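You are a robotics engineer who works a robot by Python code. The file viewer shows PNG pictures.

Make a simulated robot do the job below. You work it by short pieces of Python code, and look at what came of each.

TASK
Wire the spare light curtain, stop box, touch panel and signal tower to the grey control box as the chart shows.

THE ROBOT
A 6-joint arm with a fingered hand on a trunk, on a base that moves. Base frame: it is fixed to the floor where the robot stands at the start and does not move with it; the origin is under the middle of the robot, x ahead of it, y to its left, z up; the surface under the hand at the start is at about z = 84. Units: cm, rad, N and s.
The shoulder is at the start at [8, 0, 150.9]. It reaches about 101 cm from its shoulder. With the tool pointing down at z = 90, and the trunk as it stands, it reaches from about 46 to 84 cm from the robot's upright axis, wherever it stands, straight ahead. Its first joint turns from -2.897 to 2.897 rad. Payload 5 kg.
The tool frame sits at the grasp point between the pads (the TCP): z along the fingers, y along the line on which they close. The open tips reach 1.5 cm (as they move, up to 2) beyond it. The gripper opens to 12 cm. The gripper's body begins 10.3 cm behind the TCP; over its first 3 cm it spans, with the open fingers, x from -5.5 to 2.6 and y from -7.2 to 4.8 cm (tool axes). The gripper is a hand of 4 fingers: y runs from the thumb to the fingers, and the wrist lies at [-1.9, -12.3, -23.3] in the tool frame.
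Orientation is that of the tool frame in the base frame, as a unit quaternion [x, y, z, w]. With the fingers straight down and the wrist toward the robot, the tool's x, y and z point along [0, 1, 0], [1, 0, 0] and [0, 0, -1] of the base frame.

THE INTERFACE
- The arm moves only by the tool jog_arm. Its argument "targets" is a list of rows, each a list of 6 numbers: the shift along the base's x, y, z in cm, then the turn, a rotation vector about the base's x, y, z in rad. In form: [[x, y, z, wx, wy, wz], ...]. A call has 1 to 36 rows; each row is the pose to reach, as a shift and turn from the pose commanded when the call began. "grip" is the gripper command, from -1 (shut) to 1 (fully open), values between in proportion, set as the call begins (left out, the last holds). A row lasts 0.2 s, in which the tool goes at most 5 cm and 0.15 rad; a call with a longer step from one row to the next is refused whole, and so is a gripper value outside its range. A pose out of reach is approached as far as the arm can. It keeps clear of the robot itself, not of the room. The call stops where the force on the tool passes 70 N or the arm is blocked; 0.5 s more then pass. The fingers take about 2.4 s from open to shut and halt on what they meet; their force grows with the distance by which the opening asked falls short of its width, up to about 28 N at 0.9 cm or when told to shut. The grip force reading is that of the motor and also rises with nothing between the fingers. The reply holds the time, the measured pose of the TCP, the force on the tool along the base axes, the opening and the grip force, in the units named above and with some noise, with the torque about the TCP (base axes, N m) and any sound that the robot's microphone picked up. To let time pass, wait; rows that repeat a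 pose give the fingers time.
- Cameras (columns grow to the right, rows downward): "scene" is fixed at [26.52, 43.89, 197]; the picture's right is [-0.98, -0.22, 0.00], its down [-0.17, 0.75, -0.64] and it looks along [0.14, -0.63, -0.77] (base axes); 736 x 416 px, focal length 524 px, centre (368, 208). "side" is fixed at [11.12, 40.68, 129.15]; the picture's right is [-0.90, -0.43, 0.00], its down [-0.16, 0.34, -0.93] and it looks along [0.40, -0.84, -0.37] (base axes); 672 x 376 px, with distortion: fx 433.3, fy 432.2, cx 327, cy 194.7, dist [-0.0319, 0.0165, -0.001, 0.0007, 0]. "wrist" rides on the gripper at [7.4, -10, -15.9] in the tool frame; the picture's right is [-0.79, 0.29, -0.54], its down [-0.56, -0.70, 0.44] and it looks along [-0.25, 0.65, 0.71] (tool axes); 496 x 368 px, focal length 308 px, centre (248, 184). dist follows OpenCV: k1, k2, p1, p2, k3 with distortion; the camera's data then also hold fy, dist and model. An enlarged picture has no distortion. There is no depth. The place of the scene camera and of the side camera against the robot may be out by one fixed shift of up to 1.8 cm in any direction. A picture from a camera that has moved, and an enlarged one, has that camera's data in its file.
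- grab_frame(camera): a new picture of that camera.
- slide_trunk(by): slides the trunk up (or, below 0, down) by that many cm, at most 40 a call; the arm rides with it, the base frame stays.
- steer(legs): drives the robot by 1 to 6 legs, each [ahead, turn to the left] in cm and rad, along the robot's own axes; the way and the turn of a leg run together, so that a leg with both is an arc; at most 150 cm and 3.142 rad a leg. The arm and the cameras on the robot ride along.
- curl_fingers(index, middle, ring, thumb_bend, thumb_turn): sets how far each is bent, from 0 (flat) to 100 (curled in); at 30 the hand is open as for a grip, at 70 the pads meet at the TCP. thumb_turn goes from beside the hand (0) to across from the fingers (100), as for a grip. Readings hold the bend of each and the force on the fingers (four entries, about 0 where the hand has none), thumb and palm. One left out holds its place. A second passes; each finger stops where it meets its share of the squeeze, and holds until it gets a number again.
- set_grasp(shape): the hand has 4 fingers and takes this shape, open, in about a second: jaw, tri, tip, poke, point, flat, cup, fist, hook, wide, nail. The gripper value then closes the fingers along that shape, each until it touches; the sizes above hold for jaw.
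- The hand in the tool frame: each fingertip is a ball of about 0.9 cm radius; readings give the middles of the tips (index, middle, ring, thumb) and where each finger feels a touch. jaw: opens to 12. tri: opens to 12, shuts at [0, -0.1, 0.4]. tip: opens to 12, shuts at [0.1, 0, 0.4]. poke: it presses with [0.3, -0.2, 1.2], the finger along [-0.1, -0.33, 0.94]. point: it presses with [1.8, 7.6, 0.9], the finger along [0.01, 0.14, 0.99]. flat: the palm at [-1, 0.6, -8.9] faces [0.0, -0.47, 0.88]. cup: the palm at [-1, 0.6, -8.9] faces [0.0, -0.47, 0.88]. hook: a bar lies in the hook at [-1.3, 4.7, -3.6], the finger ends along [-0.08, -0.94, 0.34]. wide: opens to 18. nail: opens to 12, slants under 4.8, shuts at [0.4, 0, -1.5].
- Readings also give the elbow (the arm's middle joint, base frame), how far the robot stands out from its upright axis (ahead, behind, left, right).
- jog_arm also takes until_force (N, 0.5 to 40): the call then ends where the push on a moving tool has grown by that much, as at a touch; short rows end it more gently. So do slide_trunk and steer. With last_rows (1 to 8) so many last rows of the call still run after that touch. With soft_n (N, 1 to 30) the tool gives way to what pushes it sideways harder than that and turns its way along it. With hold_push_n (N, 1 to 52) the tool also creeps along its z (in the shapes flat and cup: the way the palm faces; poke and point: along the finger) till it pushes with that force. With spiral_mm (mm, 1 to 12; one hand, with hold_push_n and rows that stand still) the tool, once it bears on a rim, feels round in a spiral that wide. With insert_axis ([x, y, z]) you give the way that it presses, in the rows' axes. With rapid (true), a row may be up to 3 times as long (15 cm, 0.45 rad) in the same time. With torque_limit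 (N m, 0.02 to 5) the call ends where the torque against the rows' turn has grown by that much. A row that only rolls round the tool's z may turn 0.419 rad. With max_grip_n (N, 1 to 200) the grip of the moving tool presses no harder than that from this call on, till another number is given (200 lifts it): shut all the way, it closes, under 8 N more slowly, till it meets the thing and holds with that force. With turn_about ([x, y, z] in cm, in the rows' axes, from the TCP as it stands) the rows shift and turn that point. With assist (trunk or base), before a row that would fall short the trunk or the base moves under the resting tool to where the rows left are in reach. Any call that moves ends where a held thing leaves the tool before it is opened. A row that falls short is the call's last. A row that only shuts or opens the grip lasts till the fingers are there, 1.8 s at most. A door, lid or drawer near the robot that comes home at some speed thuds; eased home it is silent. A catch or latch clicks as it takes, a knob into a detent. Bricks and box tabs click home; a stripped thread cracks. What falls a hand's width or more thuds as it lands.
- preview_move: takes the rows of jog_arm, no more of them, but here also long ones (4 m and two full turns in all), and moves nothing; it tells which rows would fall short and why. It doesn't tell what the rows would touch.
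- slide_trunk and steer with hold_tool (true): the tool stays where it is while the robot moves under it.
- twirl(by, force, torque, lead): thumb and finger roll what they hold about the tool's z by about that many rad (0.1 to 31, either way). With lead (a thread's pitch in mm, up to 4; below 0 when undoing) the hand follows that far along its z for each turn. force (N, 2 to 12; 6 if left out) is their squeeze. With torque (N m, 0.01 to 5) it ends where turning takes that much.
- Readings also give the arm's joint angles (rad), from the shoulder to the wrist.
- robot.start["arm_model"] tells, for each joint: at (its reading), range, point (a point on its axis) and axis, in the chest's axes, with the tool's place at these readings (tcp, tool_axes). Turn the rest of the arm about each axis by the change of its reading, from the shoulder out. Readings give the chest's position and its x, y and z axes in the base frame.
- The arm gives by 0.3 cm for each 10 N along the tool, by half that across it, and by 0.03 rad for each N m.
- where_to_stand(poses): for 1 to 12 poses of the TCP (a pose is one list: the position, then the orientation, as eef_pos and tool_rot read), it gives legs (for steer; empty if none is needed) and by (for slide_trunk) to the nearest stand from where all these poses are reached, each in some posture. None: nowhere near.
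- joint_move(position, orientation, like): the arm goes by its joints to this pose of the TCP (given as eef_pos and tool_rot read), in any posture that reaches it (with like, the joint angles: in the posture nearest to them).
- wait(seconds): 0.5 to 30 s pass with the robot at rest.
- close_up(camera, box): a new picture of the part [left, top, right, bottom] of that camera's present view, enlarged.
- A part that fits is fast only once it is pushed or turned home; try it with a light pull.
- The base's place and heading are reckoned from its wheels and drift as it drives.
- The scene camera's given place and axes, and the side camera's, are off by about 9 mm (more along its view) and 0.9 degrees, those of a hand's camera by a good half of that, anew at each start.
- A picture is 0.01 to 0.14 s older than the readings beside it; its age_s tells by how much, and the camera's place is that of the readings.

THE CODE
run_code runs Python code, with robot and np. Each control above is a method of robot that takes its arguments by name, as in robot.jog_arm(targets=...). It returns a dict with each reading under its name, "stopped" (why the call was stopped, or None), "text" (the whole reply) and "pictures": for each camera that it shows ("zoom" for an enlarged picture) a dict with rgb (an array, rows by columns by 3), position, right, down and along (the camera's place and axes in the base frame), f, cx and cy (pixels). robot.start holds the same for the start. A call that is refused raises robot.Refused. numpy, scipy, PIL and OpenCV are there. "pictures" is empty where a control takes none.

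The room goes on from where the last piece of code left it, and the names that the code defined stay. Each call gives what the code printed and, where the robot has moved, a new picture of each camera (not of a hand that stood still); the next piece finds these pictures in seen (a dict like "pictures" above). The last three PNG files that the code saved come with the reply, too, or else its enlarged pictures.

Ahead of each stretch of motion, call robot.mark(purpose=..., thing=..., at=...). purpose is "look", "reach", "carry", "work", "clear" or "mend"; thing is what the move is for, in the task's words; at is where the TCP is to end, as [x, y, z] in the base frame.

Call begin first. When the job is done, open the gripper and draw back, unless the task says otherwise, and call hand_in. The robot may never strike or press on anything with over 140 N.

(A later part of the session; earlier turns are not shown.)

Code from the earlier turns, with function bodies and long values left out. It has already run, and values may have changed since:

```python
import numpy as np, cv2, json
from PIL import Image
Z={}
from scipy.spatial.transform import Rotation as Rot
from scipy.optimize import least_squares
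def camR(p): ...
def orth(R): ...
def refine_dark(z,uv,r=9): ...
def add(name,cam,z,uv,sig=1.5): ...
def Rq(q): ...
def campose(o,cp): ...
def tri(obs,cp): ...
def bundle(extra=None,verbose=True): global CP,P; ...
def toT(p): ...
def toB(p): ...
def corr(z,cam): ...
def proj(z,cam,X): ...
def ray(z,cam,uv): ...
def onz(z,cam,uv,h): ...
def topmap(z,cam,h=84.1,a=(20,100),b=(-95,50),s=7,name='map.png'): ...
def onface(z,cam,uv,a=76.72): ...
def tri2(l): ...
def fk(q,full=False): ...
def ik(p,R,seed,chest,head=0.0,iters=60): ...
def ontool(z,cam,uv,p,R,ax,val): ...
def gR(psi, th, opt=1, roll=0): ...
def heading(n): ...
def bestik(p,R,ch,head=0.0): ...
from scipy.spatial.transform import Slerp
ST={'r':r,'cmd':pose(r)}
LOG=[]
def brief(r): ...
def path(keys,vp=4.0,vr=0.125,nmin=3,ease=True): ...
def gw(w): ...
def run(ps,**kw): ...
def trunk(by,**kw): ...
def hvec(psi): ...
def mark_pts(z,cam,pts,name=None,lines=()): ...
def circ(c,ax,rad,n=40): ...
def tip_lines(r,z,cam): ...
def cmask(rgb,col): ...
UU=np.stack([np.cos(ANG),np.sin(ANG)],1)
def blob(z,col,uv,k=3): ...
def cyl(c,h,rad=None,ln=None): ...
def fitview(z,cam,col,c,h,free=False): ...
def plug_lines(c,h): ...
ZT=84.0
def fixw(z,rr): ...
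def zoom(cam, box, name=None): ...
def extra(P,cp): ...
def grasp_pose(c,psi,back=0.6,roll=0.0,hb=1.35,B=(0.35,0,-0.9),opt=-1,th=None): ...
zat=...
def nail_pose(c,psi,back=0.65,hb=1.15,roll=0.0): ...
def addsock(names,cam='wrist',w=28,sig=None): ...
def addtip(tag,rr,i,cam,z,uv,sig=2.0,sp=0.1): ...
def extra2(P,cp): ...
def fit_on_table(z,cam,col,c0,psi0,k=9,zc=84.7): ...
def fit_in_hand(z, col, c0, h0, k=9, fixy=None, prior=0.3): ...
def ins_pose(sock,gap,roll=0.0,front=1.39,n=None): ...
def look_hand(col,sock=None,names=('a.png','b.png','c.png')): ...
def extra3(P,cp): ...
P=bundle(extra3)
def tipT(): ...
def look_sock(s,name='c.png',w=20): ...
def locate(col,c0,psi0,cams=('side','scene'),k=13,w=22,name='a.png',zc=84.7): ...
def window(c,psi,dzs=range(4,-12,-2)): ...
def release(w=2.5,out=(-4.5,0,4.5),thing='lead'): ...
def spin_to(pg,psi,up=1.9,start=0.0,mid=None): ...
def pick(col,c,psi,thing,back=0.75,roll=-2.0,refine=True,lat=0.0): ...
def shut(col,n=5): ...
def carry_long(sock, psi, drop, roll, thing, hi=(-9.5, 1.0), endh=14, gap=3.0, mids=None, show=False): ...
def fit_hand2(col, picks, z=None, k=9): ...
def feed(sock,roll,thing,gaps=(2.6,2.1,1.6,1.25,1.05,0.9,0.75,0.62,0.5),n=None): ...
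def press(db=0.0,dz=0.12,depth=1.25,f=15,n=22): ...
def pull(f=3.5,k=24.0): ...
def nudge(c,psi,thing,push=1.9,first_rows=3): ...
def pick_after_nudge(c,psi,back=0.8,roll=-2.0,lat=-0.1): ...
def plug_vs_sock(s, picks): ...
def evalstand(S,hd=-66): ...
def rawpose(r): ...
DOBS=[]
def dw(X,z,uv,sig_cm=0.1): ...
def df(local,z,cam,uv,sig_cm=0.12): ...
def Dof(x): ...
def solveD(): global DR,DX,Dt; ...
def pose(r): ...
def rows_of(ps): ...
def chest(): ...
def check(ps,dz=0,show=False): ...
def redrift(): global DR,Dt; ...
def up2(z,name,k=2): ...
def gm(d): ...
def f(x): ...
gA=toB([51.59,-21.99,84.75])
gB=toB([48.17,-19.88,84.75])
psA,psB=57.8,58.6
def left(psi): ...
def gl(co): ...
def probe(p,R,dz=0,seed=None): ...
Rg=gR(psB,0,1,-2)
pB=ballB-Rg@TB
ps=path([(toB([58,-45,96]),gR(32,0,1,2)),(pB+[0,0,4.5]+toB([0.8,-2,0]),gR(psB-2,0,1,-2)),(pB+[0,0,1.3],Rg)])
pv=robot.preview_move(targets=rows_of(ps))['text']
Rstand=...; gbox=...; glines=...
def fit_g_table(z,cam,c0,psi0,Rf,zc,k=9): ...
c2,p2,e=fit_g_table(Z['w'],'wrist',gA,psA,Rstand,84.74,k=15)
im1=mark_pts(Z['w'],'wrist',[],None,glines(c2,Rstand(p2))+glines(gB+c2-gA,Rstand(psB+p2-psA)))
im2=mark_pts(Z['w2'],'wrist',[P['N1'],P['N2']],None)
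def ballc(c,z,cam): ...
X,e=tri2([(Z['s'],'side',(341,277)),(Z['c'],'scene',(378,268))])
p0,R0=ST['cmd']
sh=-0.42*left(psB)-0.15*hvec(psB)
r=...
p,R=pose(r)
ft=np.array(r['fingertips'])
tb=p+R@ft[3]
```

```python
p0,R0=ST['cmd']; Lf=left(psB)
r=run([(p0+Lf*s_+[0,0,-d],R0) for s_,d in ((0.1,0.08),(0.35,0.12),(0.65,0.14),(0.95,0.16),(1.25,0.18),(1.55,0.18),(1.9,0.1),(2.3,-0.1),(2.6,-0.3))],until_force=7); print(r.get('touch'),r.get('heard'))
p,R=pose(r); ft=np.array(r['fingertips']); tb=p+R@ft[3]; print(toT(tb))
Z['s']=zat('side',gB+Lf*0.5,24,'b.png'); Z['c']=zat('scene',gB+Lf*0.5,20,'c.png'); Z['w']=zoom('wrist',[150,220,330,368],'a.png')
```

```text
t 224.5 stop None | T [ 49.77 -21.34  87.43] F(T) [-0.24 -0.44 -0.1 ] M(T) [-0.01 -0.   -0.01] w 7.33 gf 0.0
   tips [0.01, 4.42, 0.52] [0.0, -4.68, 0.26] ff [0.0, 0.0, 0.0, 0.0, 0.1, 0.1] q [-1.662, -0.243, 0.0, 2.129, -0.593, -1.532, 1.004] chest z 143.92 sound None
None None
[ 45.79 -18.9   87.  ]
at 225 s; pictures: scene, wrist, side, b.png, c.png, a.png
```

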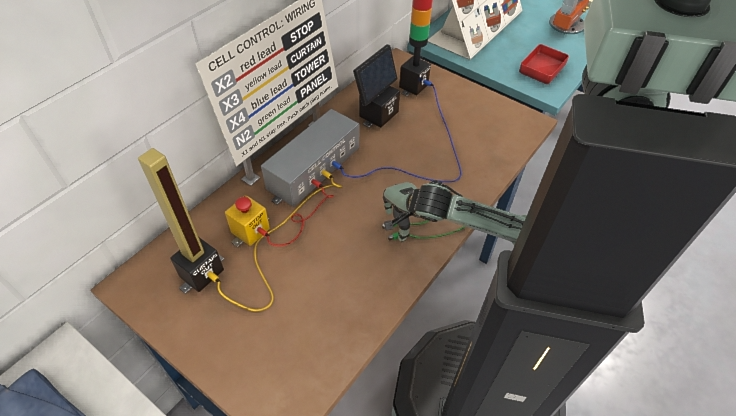

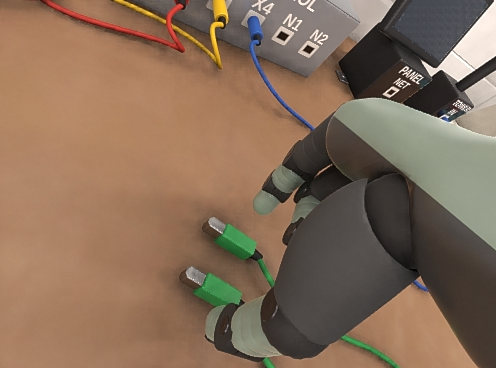

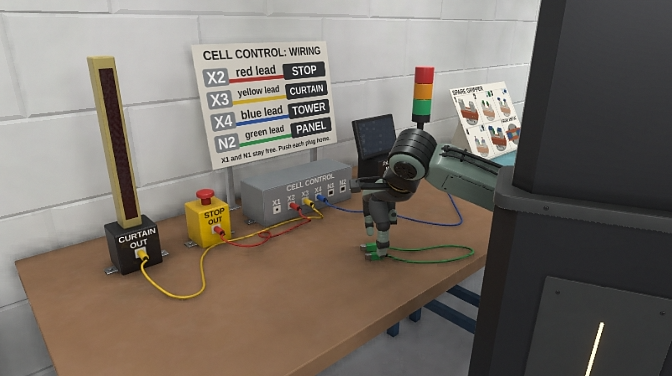

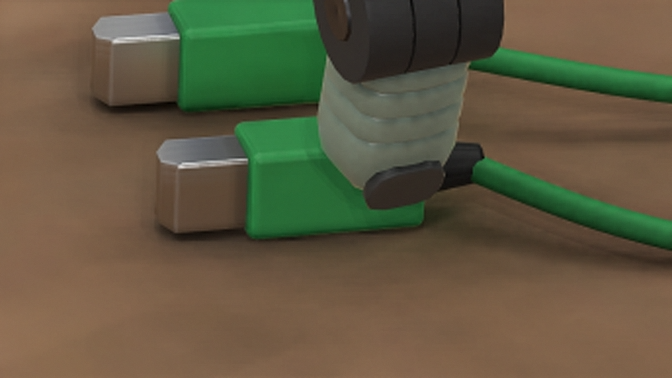

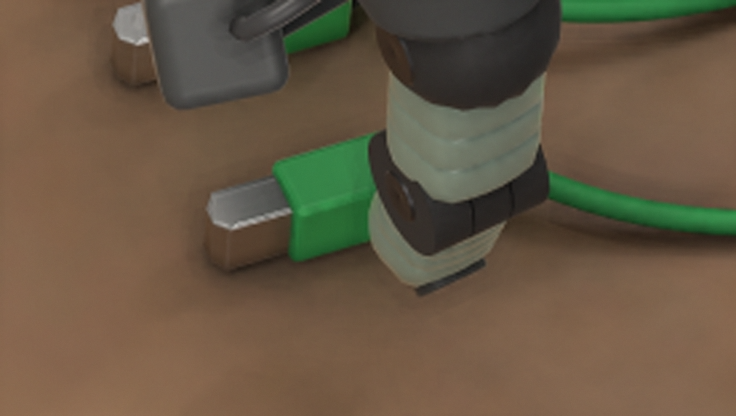

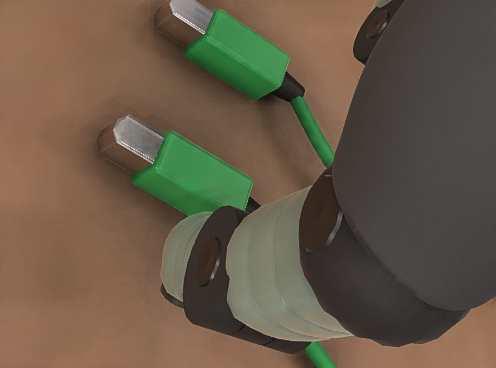

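```python
a=mark_pts(Z['s'],'side',[],None,glines(gB,Rstand(psB))+glines(gA,Rstand(psA))); b=mark_pts(Z['c'],'scene',[],None,glines(gB,Rstand(psB))+glines(gA,Rstand(psA)))
Image.fromarray(np.vstack([a,b[:,:672]])).save('a.png')
Z['w']=zoom('wrist',[160,200,290,320])
for c_,ps_ in ((gA,psA),(gB,psB)):
    c2,p2,e=fit_g_table(Z['w'],'wrist',c_,ps_,Rstand,84.74,k=15); print('wrist',toT(c2),p2,e,'shift along/left',(c2-c_)@hvec(ps_),(c2-c_)@left(ps_))
print(ST['r']['text']); print(LOG[-2]['text'])
```

```text
wrist [ 51.4  -22.26  84.74] 58.522186159913346 1.9338264220101116 shift along/left -0.3296953338822952 0.0211736324982738
wrist [ 47.99 -20.17  84.74] 62.81863504683575 5.224792084600765 shift along/left -0.3428541277841739 0.0024314110295062356
time: 224.5
eef_pos: [36.14, -39.94, 87.46]
tool_rot: [0.958, 0.285, 0.004, 0.018]
force: [-0.4, -0.3, -0.1]
moment: [-0.01, 0.0, -0.01]
gripper_width: 7.33
grasp_force: 0.0
shape: nail
bend: [45.0, 93.0, 95.0, 46.0, 100.0]
finger forces: [0.0, 0.0, 0.0, 0.0, 0.1, 0.1]
fingertips: [[0.01, 4.42, 0.52], [-1.11, -0.34, -5.63], [-3.39, -0.83, -6.55], [0.0, -4.68, 0.26]]
joint angles: [-1.662, -0.243, 0.0, 2.129, -0.593, -1.532, 1.004]
elbow: [-5.87, -32.97, 103.51]
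joints allow a turn about the tool's z of: [0.698, -2.269]
trunk travel left (down, up): [-71.8, 12.2]
robot x, y, heading: [-0.1, -24.74, -1.566]
stands out: [29.6, 29.6, 40.9, 33.8]
chest position: [0.15, -24.58, 143.92]
chest axes: [[0.0048, -1.0, 0.0], [1.0, 0.0048, -0.0001], [0.0001, 0.0, 1.0]]
time: 222.3
eef_pos: [37.7, -42.22, 87.17]
tool_rot: [0.958, 0.285, 0.005, 0.016]
force: [0.0, -0.5, 1.3]
moment: [0.05, 0.01, 0.01]
gripper_width: 7.33
grasp_force: 0.0
shape: nail
bend: [45.0, 93.0, 95.0, 46.0, 100.0]
finger forces: [0.0, 0.0, 0.0, 0.0, 0.6, 0.0]
fingertips: [[0.01, 4.42, 0.52], [-1.11, -0.34, -5.63], [-3.39, -0.83, -6.55], [0.0, -4.68, 0.26]]
touch: [-, -, -, [0.46, -5.17, 1.51]]
joint angles: [-1.576, -0.211, 0.0, 2.093, -0.56, -1.487, 0.937]
elbow: [-4.76, -32.57, 103.32]
joints allow a turn about the tool's z of: [0.698, -2.269]
trunk travel left (down, up): [-71.8, 12.2]
robot x, y, heading: [-0.1, -24.74, -1.566]
stands out: [29.6, 29.6, 42.3, 33.8]
chest position: [0.14, -24.58, 143.92]
chest axes: [[0.0048, -1.0, 0.0], [1.0, 0.0048, 0.0001], [-0.0001, 0.0, 1.0]]
stopped in row 8: the force on the tool changed by as much as was asked; the commanded pose now lies on the row's line, as far along as the tool got
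at 225 s; pictures: a.png
```

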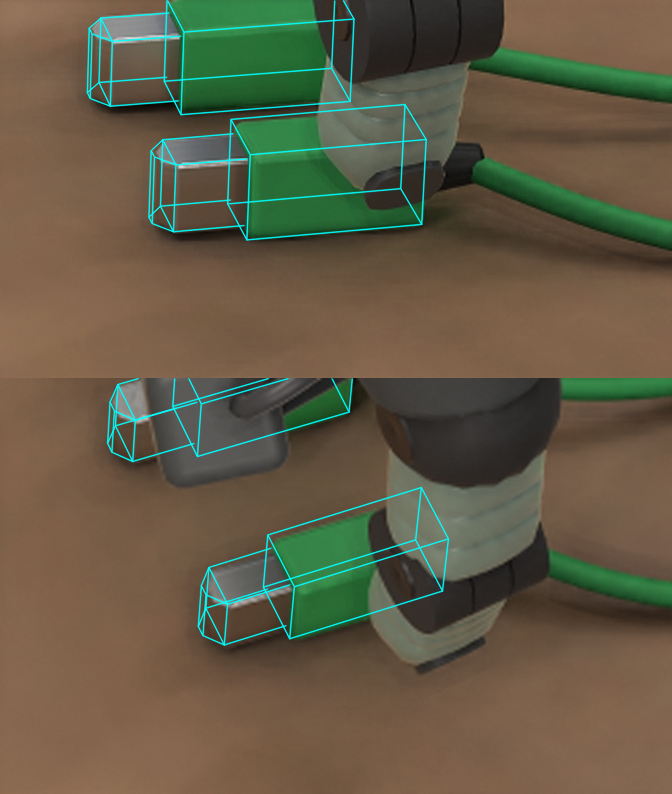

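```python
r=ST['r']; p,R=pose(r); ft=np.array(r['fingertips']); ib=p+R@ft[0]
Z['w']=zoom('wrist',[235,130,335,225])
def fan(z,cam,c,name=None):
    Ls=[np.array([c,c+R@np.array([0,np.sin(np.radians(a)),-np.cos(np.radians(a))])*3]) for a in (-15,0,15,30,45)]
    return mark_pts(z,cam,[c],name,Ls+[ballc(c,z,cam)])
Image.fromarray(np.hstack([Z['w']['rgb'],fan(Z['w'],'wrist',ib)])).save('a.png')
Z['s']=zat('side',ib+[0,0,1],22); Image.fromarray(np.hstack([Z['s']['rgb'],fan(Z['s'],'side',ib)])).save('b.png')
Z['c']=zat('scene',ib+[0,0,1],22); Image.fromarray(np.hstack([Z['c']['rgb'],fan(Z['c'],'scene',ib)])).save('c.png')
for r_ in LOG:
    if r_.get('touch') and r_['gripper_width']>2.0: print(r_['time'],r_['shape'],r_['gripper_width'],r_['bend'],[ (np.array(t)-np.array(f_)).round(2) if t else None for t,f_ in zip(r_['touch'],r_['fingertips'])])
```

```text
8.6 tip 2.28 [62.0, 93.0, 95.0, 63.0, 100.0] [None, None, None, array([ 0.57, -0.53,  1.31])]
29.3 nail 2.4 [72.0, 93.0, 95.0, 48.0, 100.0] [array([ 0.51, -0.46,  1.  ]), None, None, None]
64.3 nail 2.57 [72.0, 93.0, 95.0, 48.0, 100.0] [None, None, None, array([-0.07, -0.05,  1.  ])]
98.7 nail 2.3 [72.0, 93.0, 95.0, 48.0, 100.0] [array([ 0.6 , -0.66,  0.88]), None, None, array([ 0.02, -0.06,  0.96])]
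126.3 nail 2.38 [72.0, 93.0, 95.0, 48.0, 100.0] [None, None, None, array([-0.01,  0.06,  1.07])]
173.7 nail 2.3 [72.0, 93.0, 95.0, 48.0, 100.0] [None, None, None, array([-0.07, -0.04,  1.07])]
194.0 nail 2.34 [72.0, 93.0, 95.0, 48.0, 100.0] [array([ 0.44, -0.63,  0.96]), None, None, None]
222.3 nail 7.33 [45.0, 93.0, 95.0, 46.0, 100.0] [None, None, None, array([ 0.46, -0.49,  1.25])]
at 225 s; pictures: a.png, b.png, c.png
```

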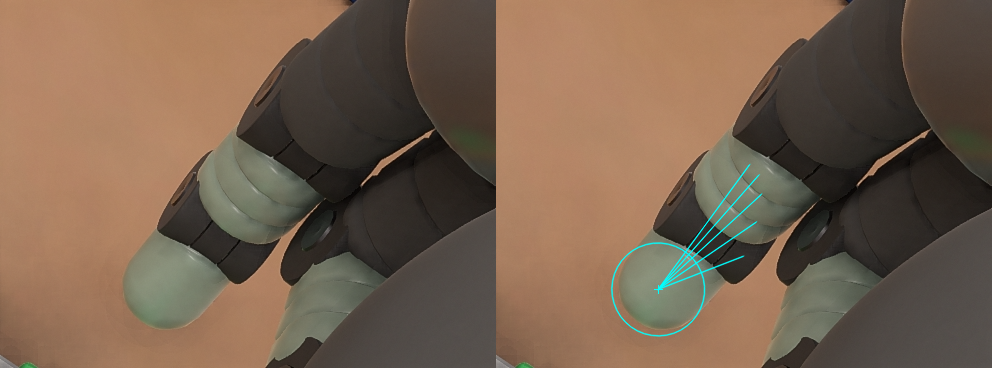

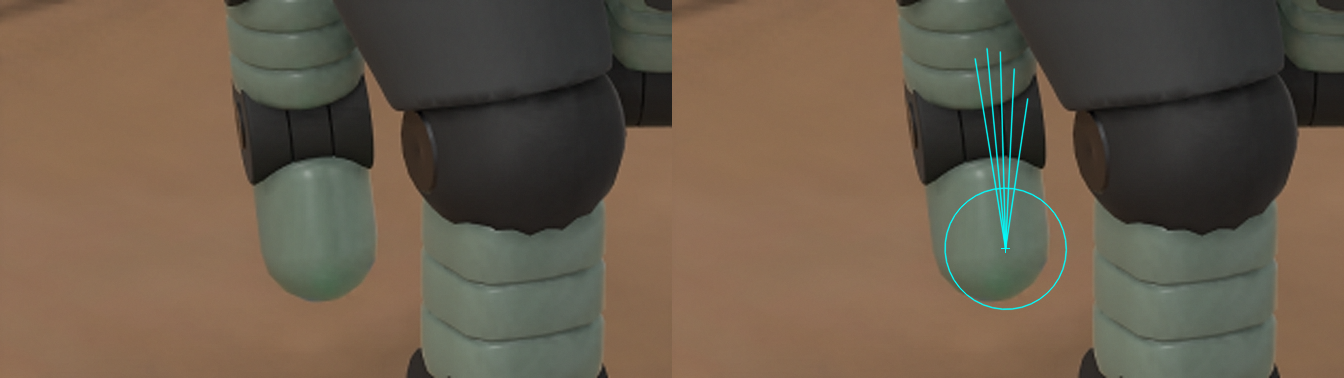

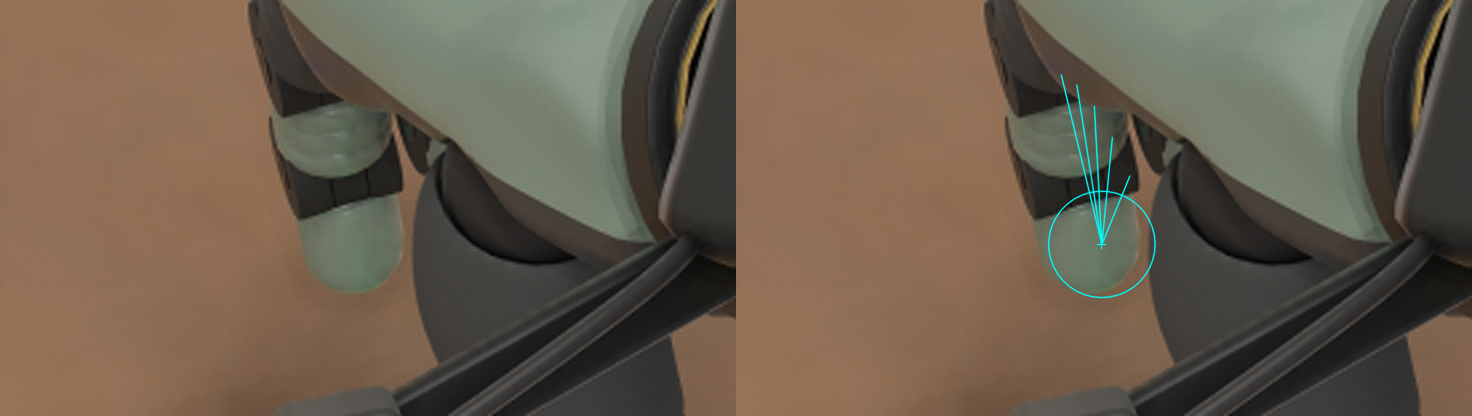

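```python
robot.mark(purpose='mend',thing='green lead',at=ST['cmd'][0].tolist())
r=robot.curl_fingers(index=18); ST['r']=r; LOG.append(r); brief(r); print(r['bend'],r['fingertips'],r['shape'])
p,R=pose(r); ft=np.array(r['fingertips']); ib=p+R@ft[0]; print(toT(ib))
def fan(z,cam,c,name=None):
    Ls=[np.array([c,c+R@np.array([0,np.sin(np.radians(a)),-np.cos(np.radians(a))])*2.0]) for a in (-45,-30,-15,0,15)]
    return mark_pts(z,cam,[c],name,Ls+[ballc(c,z,cam)])
Z['w']=zoom('wrist',[235,100,345,195])
Image.fromarray(np.hstack([Z['w']['rgb'],fan(Z['w'],'wrist',ib)])).save('a.png')
Z['s']=zat('side',ib+[0,0,1],22); Image.fromarray(np.hstack([Z['s']['rgb'],fan(Z['s'],'side',ib)])).save('b.png')
Z['c']=zat('scene',ib+[0,0,1],22); Image.fromarray(np.hstack([Z['c']['rgb'],fan(Z['c'],'scene',ib)])).save('c.png')
```

```text
t 225.8 stop None | T [ 49.78 -21.33  87.42] F(T) [ 0.54  0.02 -0.2 ] M(T) [-0.01  0.01  0.02] w 9.09 gf 0.0
   tips [0.64, 5.83, 0.55] [0.0, -4.68, 0.26] ff [0.0, 0.0, 0.0, 0.0, 0.0, 0.1] q [-1.66, -0.243, 0.0, 2.129, -0.592, -1.532, 1.002] chest z 143.92 sound None
[37.0, 93.0, 95.0, 45.0, 99.0] [[0.64, 5.83, 0.55], [-1.11, -0.34, -5.63], [-3.39, -0.83, -6.55], [0.0, -4.68, 0.26]] fingers
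[ 55.09 -23.86  87.07]
at 226 s; pictures: scene, wrist, side, a.png, b.png, c.png
```

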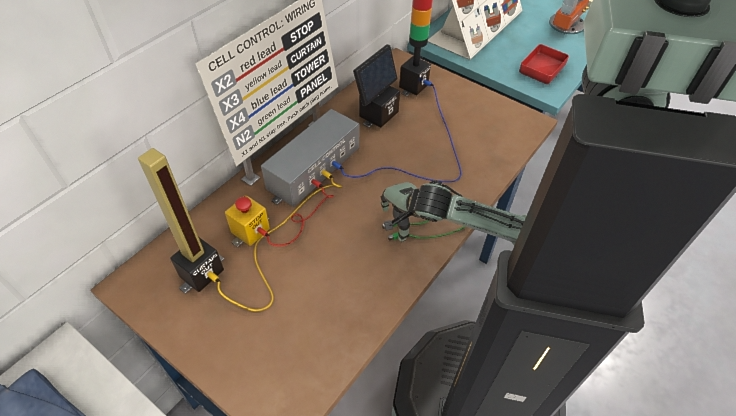

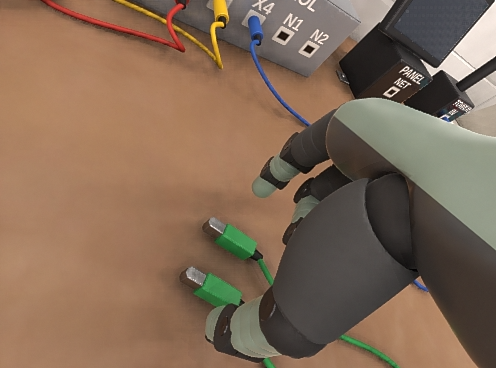

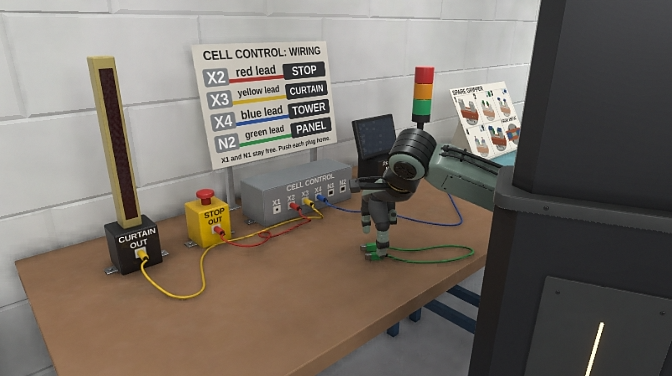

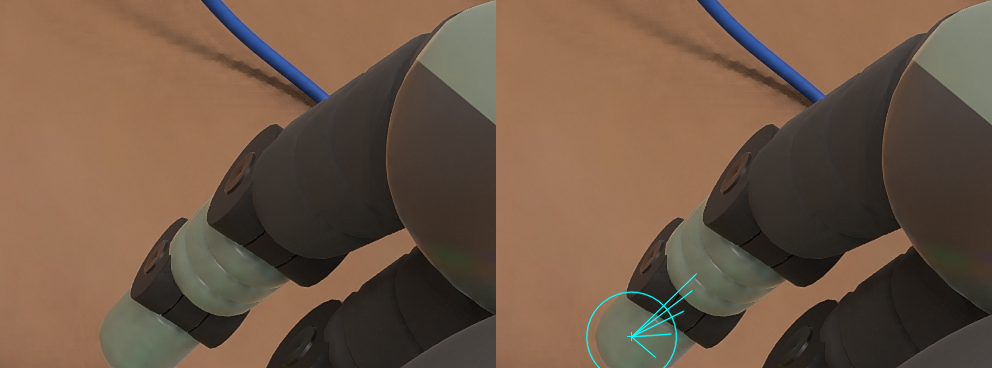

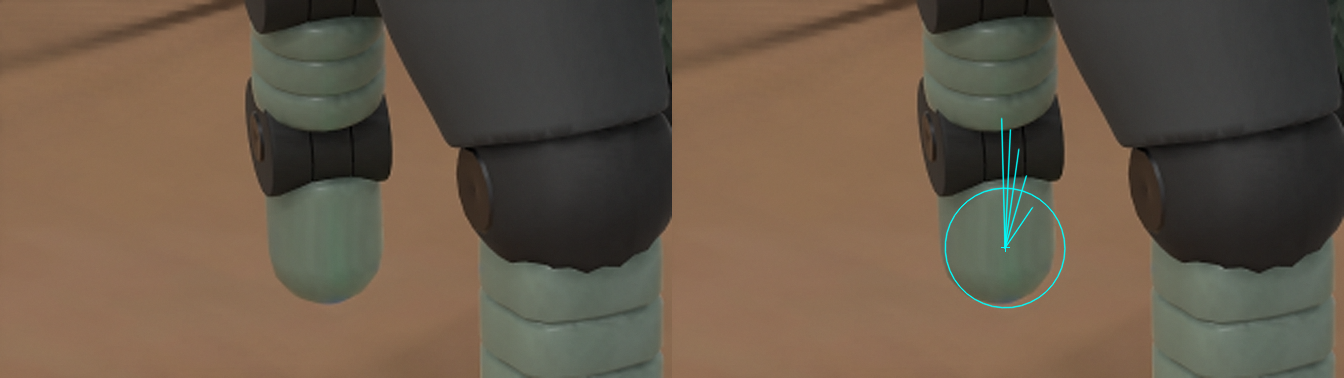

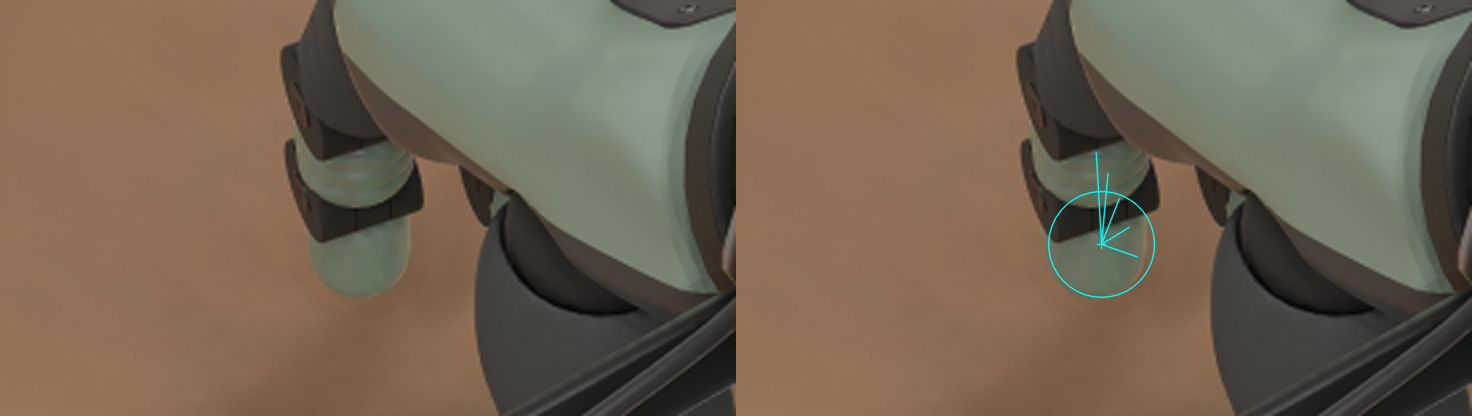

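```python
g_=robot.grab_frame(camera='wrist'); print(g_['text']); print(ST['r']['text'])
Image.fromarray(g_['pictures']['wrist']['rgb']).save('a.png')
```

```text
taken
time: 225.8
eef_pos: [36.15, -39.94, 87.45]
tool_rot: [0.959, 0.284, 0.005, 0.017]
force: [0.5, -0.2, -0.2]
mean force: [-0.02, 0.11, -0.21]
moment: [-0.01, 0.01, 0.02]
gripper_width: 9.09
grasp_force: 0.0
shape: fingers
bend: [37.0, 93.0, 95.0, 45.0, 99.0]
finger forces: [0.0, 0.0, 0.0, 0.0, 0.0, 0.1]
fingertips: [[0.64, 5.83, 0.55], [-1.11, -0.34, -5.63], [-3.39, -0.83, -6.55], [0.0, -4.68, 0.26]]
joint angles: [-1.66, -0.243, 0.0, 2.129, -0.592, -1.532, 1.002]
elbow: [-5.87, -32.97, 103.51]
trunk travel left (down, up): [-71.8, 12.2]
robot x, y, heading: [-0.1, -24.74, -1.566]
stands out: [29.6, 29.6, 41.6, 33.8]
chest position: [0.15, -24.58, 143.92]
chest axes: [[0.0048, -1.0, 0.0], [1.0, 0.0048, -0.0001], [0.0001, 0.0, 1.0]]
at 226 s; pictures: a.png
```

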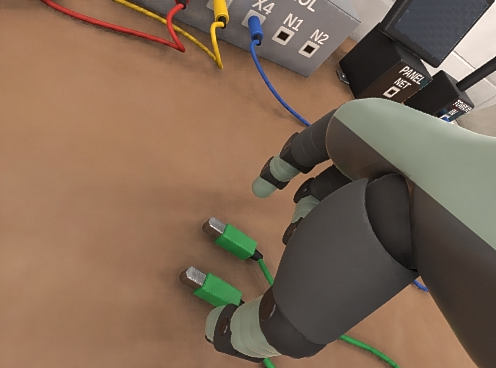

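```python
IBn=np.array([0.9,7.6,0.45]); Rt=gR(psB,0,1,20)
gBc=gB-0.3*hvec(psB); gAc=gA-0.3*hvec(psA)   # as the hand camera sees them
ball=gBc+0.27*left(psB)-0.1*hvec(psB); ball[2]=ZT+1.5+0.8+1.9
pt=ball-Rt@IBn
ps=path([(pt,Rt)],vp=2.5,vr=0.08); check(ps)
for p_,R_ in ps: print(toT(p_+R_@np.array([0.64,5.83,0.55])),toT(p_+R_@np.array([1.2,9.5,0.2])),toT(p_+R_@np.array([0,-5.17,1.5])))
print(robot.preview_move(targets=rows_of(ps))['text'][:200])
robot.mark(purpose='mend',thing='green lead',at=pt.tolist())
r=run(ps); print(r['bend'])
p,R=pose(r); ft=np.array(r['fingertips']); ib=p+R@ft[0]; print(toT(ib),'left',(ib-gBc)@left(psB),'along',(ib-gBc)@hvec(psB))
Z['w']=zoom('wrist',[215,120,345,235])
Image.fromarray(np.hstack([Z['w']['rgb'],fan(Z['w'],'wrist',ib)])).save('a.png')
Z['s']=zat('side',ib+[0,0,-1],30); Image.fromarray(np.hstack([Z['s']['rgb'],fan(Z['s'],'side',ib)])).save('b.png')
```

```text
rows 7 ik worst 0.0 q end [-1.64 -0.21  0.    2.32 -0.28 -1.95  0.94] min [-1.65 -0.24  0.    2.15 -0.57 -1.95  0.94] max [-1.64 -0.21  0.    2.32 -0.28 -1.56  0.99]
[ 54.66 -23.6   87.19] [ 58.08 -25.04  87.57] [ 44.96 -18.4   86.15]
[ 53.38 -22.98  87.41] [ 56.82 -24.42  87.59] [ 43.64 -17.76  86.98]
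[ 51.66 -22.13  87.72] [ 55.1  -23.58  87.62] [ 41.91 -16.92  88.1 ]
[ 49.91 -21.27  88.03] [ 53.33 -22.71  87.66] [ 40.21 -16.09  89.22]
[ 48.13 -20.4   88.35] [ 51.52 -21.81  87.71] [ 38.53 -15.28  90.34]
[ 46.78 -19.73  88.59] [ 50.14 -21.13  87.76] [ 37.29 -14.69  91.19]
[ 46.15 -19.42  88.71] [ 49.48 -20.8   87.79] [ 36.71 -14.41  91.58]
every row is in reach
fingertips at the last pose, as now bent (base frame): [[33.7, -36.7, 88.7], [30.2, -34.5, 96.6], [28.3, -35.6, 97.6], [27.7, -28.8, 92.5]]
t 227.7 stop None | T [ 41.3  -17.19  91.09] F(T) [-1.2   0.23  0.4 ] M(T) [0.05 0.02 0.02] w 11.55 gf 0.0
   tips [0.97, 8.33, -0.3] [0.03, -4.78, 0.41] ff [0.0, 0.0, 0.1, 0.0, 0.0, 0.0] q [-1.648, -0.206, 0.0, 2.313, -0.283, -1.95, 0.944] chest z 143.92 sound None
[23.0, 93.0, 95.0, 49.0, 99.0]
[ 48.58 -20.48  88.51] left -0.6598750059254378 along -0.0008903168912338689
at 228 s; pictures: scene, wrist, side, a.png, b.png
```

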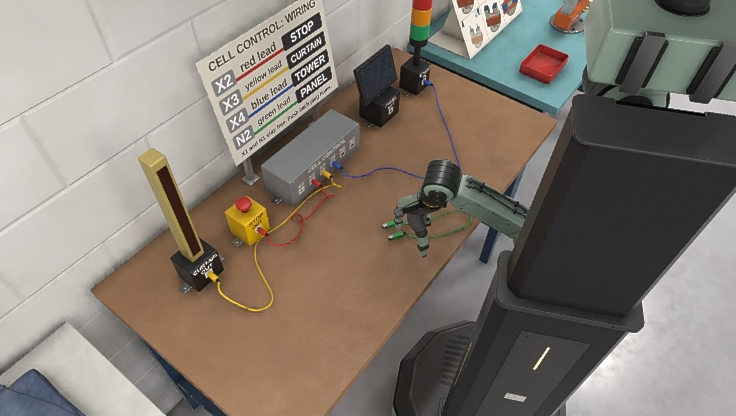

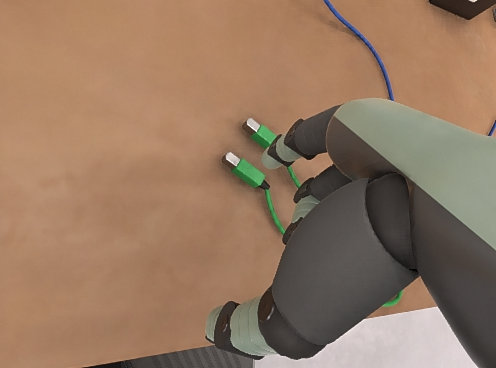

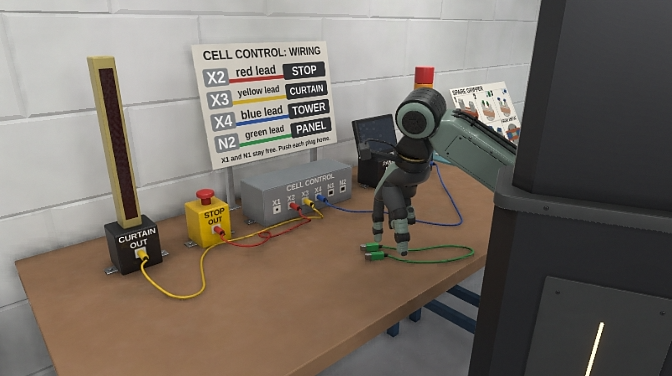

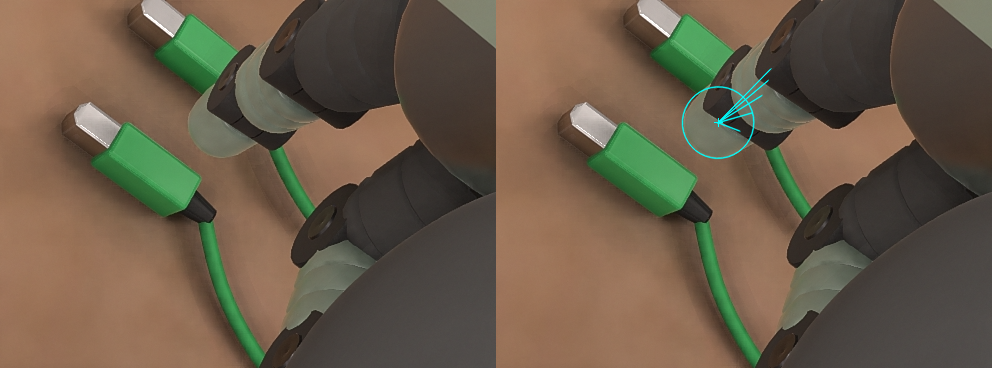

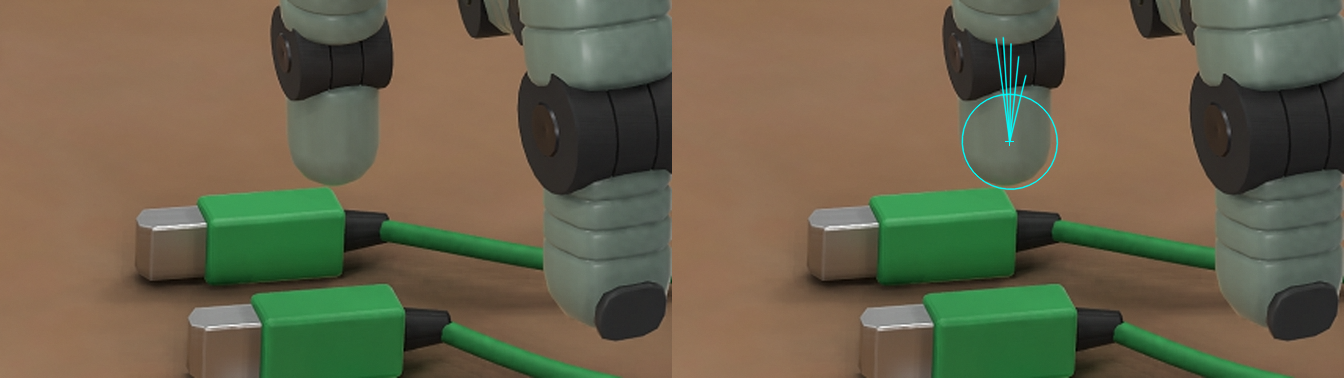

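```python
IBn=np.array([1.1,9.3,-0.85]); Rt=gR(psB,0,1,7)
ball=gBc+0.27*left(psB)-0.05*hvec(psB); ball[2]=ZT+1.5+0.8+0.9
pt=ball-Rt@IBn
ps=path([(pt,Rt)],vp=2.5,vr=0.08); check(ps)
for p_,R_ in ps: print(toT(p_+R_@IBn),toT(p_+R_@np.array([0,-5.17,1.65])))
robot.mark(purpose='mend',thing='green lead',at=pt.tolist())
r=run(ps); print(r['bend'])
p,R=pose(r); ft=np.array(r['fingertips']); ib=p+R@ft[0]; print(toT(ib),'left',(ib-gBc)@left(psB),'along',(ib-gBc)@hvec(psB))
Z['w']=zoom('wrist',[215,100,335,205])
for c_,ps_ in ((gB,psB),):
    c2,p2,e=fit_g_table(Z['w'],'wrist',c_,ps_,Rstand,84.74,k=15); print('wrist',toT(c2),p2,e,'shift along/left',(c2-c_)@hvec(ps_),(c2-c_)@left(ps_))
Image.fromarray(np.hstack([mark_pts(Z['w'],'wrist',[],None,glines(gBc,Rstand(psB))+glines(gAc,Rstand(psA))),fan(Z['w'],'wrist',ib)])).save('a.png')
Z['s']=zat('side',ib+[0,0,-0.5],26); Image.fromarray(np.hstack([Z['s']['rgb'],fan(Z['s'],'side',ib)])).save('b.png')
```

```text
rows 5 ik worst 0.0 q end [-1.94 -0.34  0.    2.25 -0.52 -1.77  1.22] min [-1.94 -0.34  0.    2.25 -0.52 -1.92  0.96] max [-1.67 -0.23  0.    2.32 -0.3  -1.77  1.22]
[ 49.4  -20.88  88.66] [ 36.44 -14.26  90.9 ]
[ 49.   -20.68  88.27] [ 35.95 -14.01  89.73]
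[ 48.43 -20.39  87.76] [ 35.33 -13.68  88.18]
[ 47.98 -20.15  87.38] [ 34.87 -13.44  87.02]
[ 47.76 -20.04  87.2 ] [ 34.67 -13.34  86.48]
t 229.2 stop None | T [ 39.2  -16.17  87.35] F(T) [ 0.37  0.16 -0.4 ] M(T) [ 0.02 -0.    0.  ] w 11.74 gf 0.0
   tips [0.96, 8.45, -0.41] [0.03, -4.78, 0.41] ff [0.0, 0.1, 0.0, 0.0, 0.1, 0.0] q [-1.948, -0.335, 0.0, 2.25, -0.524, -1.772, 1.227] chest z 143.92 sound None
[21.0, 93.0, 95.0, 58.0, 99.0]
[ 46.91 -19.74  86.74] left 1.1510756422599249 along -0.24203438686355974
wrist [ 48.18 -20.16  84.74] 58.91759919164392 12.70485400960197 shift along/left -0.23238233809209927 -0.1546135556564988
at 229 s; pictures: scene, wrist, side, a.png, b.png
```

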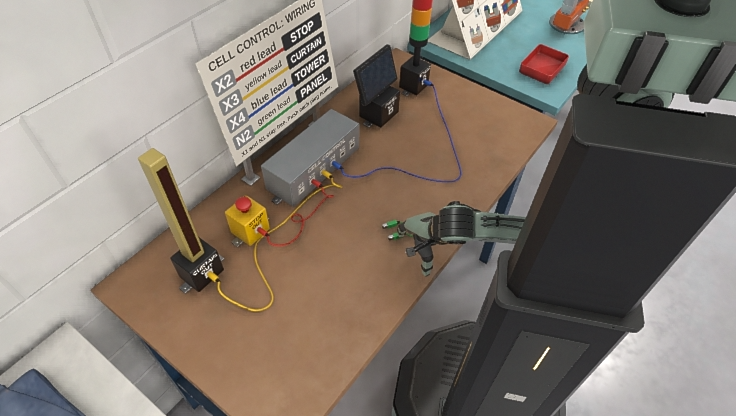

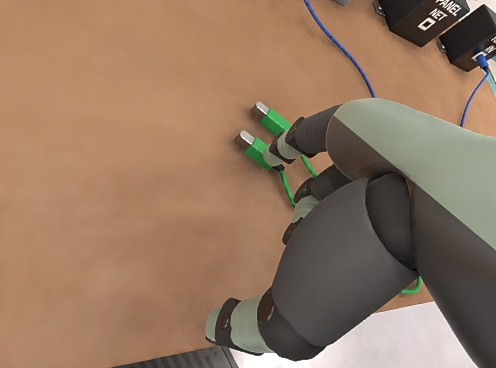

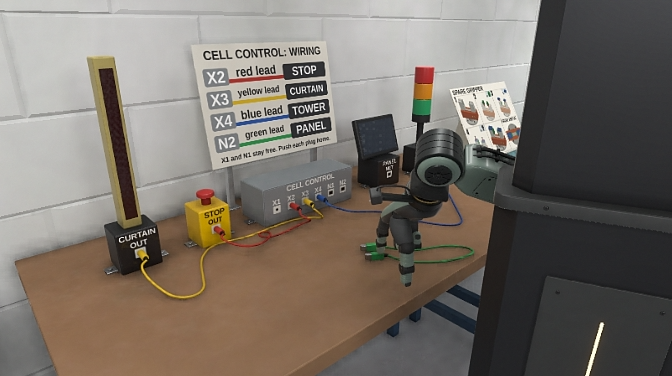

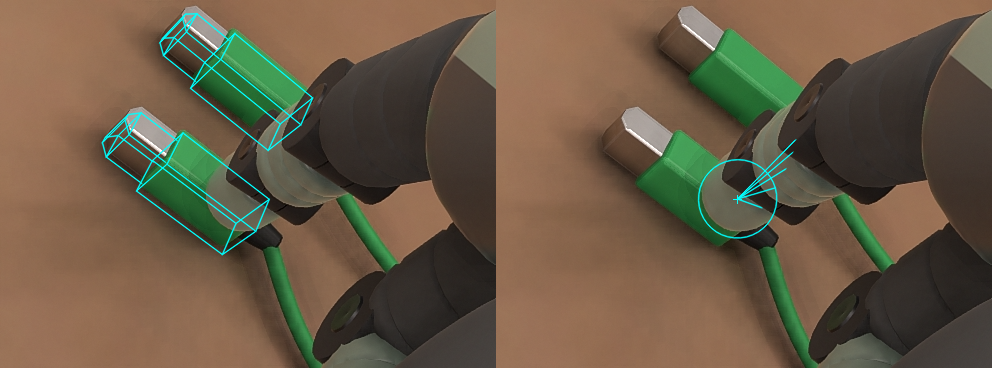

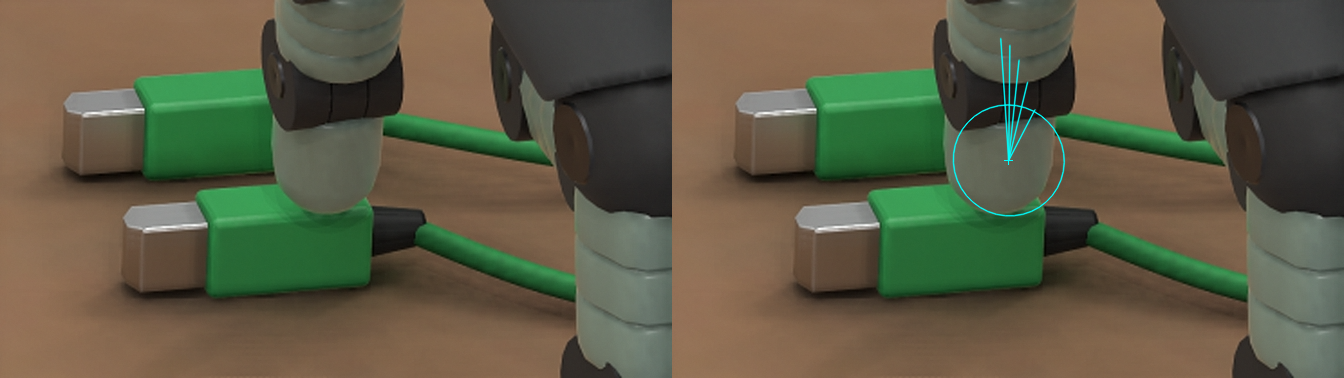

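```python
X,e=tri2([(Z['s'],'side',(278,76)),(Z['w'],'wrist',(248,156))]); d=R.T@(X-ib); print(d,e,'alpha tool',np.degrees(np.arctan2(d[1],-d[2])))
# plug B as the hand camera sees it: corners of the top face front and blade
loc=np.array([[1.36,-0.54,0.72],[1.36,0.54,0.72],[1.36,0.54,-0.72]]); uvw=np.array([(182,129),(165,160),(139,183)])
def ff(x): return (proj(Z['w'],'wrist',gB+x[0]*hvec(psB)+x[1]*left(psB)+loc@Rstand(psB).T)-uvw).ravel()
s_=least_squares(ff,[0,0]); print(s_.x,s_.fun.round(1))
# ball centre from the side view and the hand view
Xb,e=tri2([(Z['s'],'side',(327,161)),(Z['w'],'wrist',(239,199))]); print(toT(Xb),toT(ib),e)
```

```text
[ 1.18 -1.09 -1.98] [8.7, 6.7] alpha tool -28.942787938720226
[-0.2  -0.14] [-0.  -0.2  1.8 -1.5 -1.8  1.7]
[ 46.89 -19.57  86.8 ] [ 46.91 -19.74  86.74] [3.5, 2.5]
at 229 s; pictures: none, as the robot has not moved
```

```python
gBc=gB-0.2*hvec(psB)-0.12*left(psB); gAc=gA-0.2*hvec(psA)-0.12*left(psA)
IBn=np.array(ST['r']['fingertips'][0]); Rt=gR(psB,0,1,4); Lf=left(psB)
ball=gBc+0.1*Lf-0.15*hvec(psB); ball[2]=ZT+1.5+0.82
p0,R0=ST['cmd']; pt=ball-Rt@IBn
Rm_=Slerp([0,1],Rot.from_matrix([R0,Rt]))(0.5).as_matrix()
b0=p0+R0@IBn
ps=[((b0+ball)/2+[0,0,0.25]-Rm_@IBn,Rm_)]+[(pt+[0,0,d],Rt) for d in (0.4,0.25,0.12,0.0,-0.1,-0.2,-0.3,-0.4)]
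robot.mark(purpose='work',thing='green lead',at=(pt+2.5*Lf).tolist())
r=run(ps,until_force=2.0); print(r.get('touch'))
p,R=pose(r); ft=np.array(r['fingertips']); ib=p+R@ft[0]; print(toT(ib),'left',(ib-gBc)@left(psB),'along',(ib-gBc)@hvec(psB))
if r.get('touch') and r['touch'][0]: print('touch dir',R@(np.array(r['touch'][0])-ft[0])@np.stack([hvec(psB),Lf,[0,0,1]],1))
Z['w']=zoom('wrist',[215,100,335,205],'a.png')
Z['s']=zat('side',ib+[0,0,-1],20,'b.png'); Z['c']=zat('scene',ib+[0,0,-1],16,'c.png')
```

```text
t 231.3 stop stopped in row 7: the force on the tool changed by as much as was asked; the commanded pose now lies on the row's line, as far along as the tool got | T [ 40.14 -16.68  86.53] F(T) [ 0.84 -0.17  2.3 ] M(T) [-0.08 -0.12 -0.05] w 11.66 gf 0.7
   tips [1.03, 8.42, -0.31] [0.03, -4.78, 0.41] ff [1.6, 0.0, 0.0, 0.0, 0.1, 0.0] q [-1.95, -0.339, 0.0, 2.211, -0.572, -1.717, 1.244] chest z 143.92 sound None
[[1.03, 8.49, 0.31], None, None, None]
[ 47.87 -20.17  86.26] left 0.22410548460761776 along -0.20563839825564093
touch dir [ 0.   -0.03 -0.62]
at 231 s; pictures: scene, wrist, side, a.png, b.png, c.png
```

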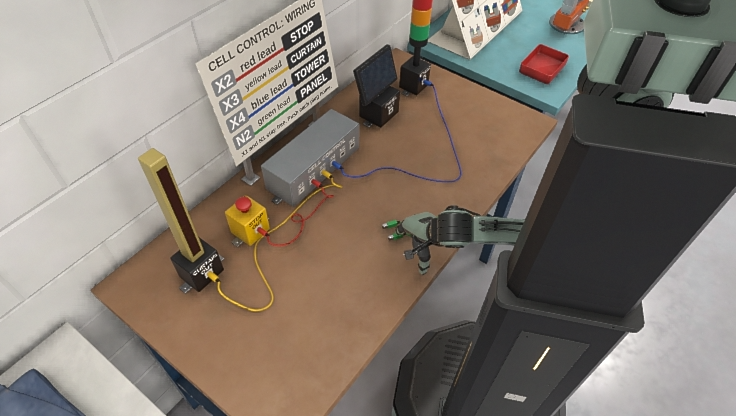

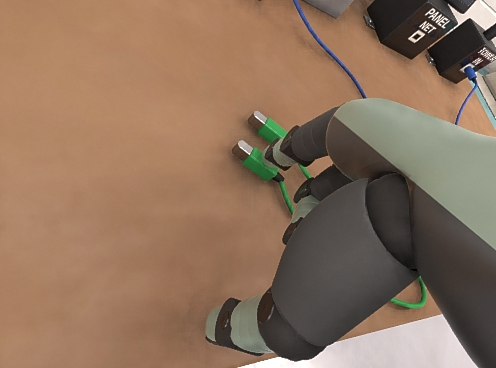

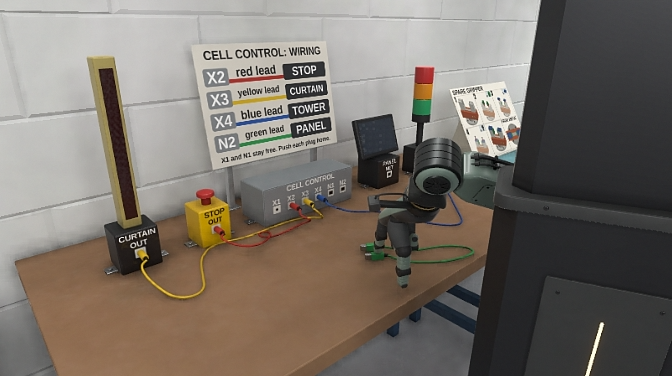

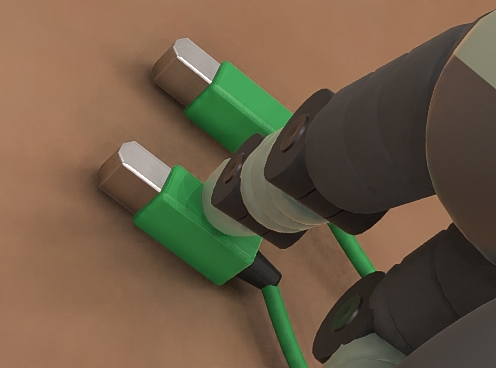

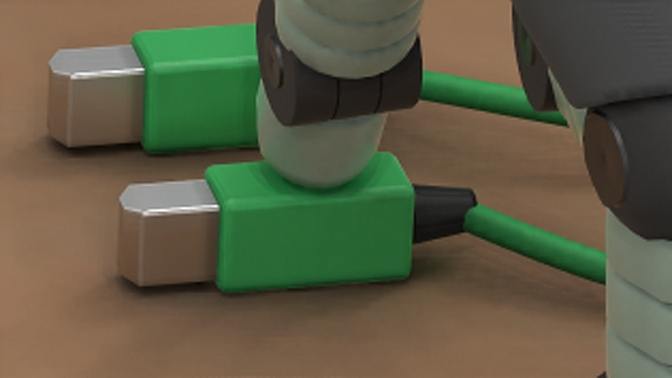

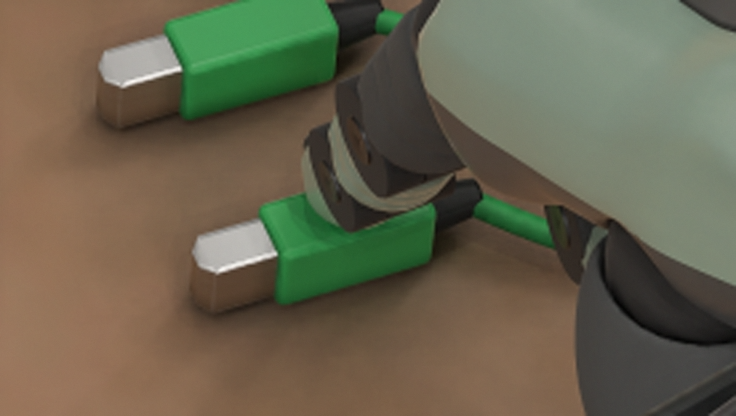

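```python
p0,R0=ST['cmd']
r=run([(p0+Lf*s_+[0,0,-d],R0) for s_,d in ((0.1,0.02),(0.3,0.0),(0.55,-0.02),(0.8,-0.03),(1.05,-0.02),(1.3,0.0),(1.6,0.03),(1.95,0.03),(2.3,-0.1))],until_force=10); print(r.get('touch'),r.get('heard'))
p,R=pose(r); ft=np.array(r['fingertips']); ib=p+R@ft[0]; print(toT(ib))
Z['s']=zat('side',gB+Lf*0.0,26,'b.png'); Z['c']=zat('scene',gB+Lf*0.0,20,'c.png'); Z['w']=zoom('wrist',[215,90,335,195],'a.png')
```

```text
t 233.6 stop None | T [ 38.37 -15.4   86.69] F(T) [-0.05 -0.13  0.7 ] M(T) [-0.02  0.    0.01] w 12.04 gf 0.0
   tips [1.03, 8.81, -0.6] [0.03, -4.78, 0.41] ff [0.0, 0.0, 0.0, 0.0, 0.0, 0.0] q [-2.042, -0.346, 0.0, 2.22, -0.583, -1.768, 1.318] chest z 143.92 sound None
None None
[ 46.44 -19.13  86.66]
at 234 s; pictures: scene, wrist, side, b.png, c.png, a.png
```

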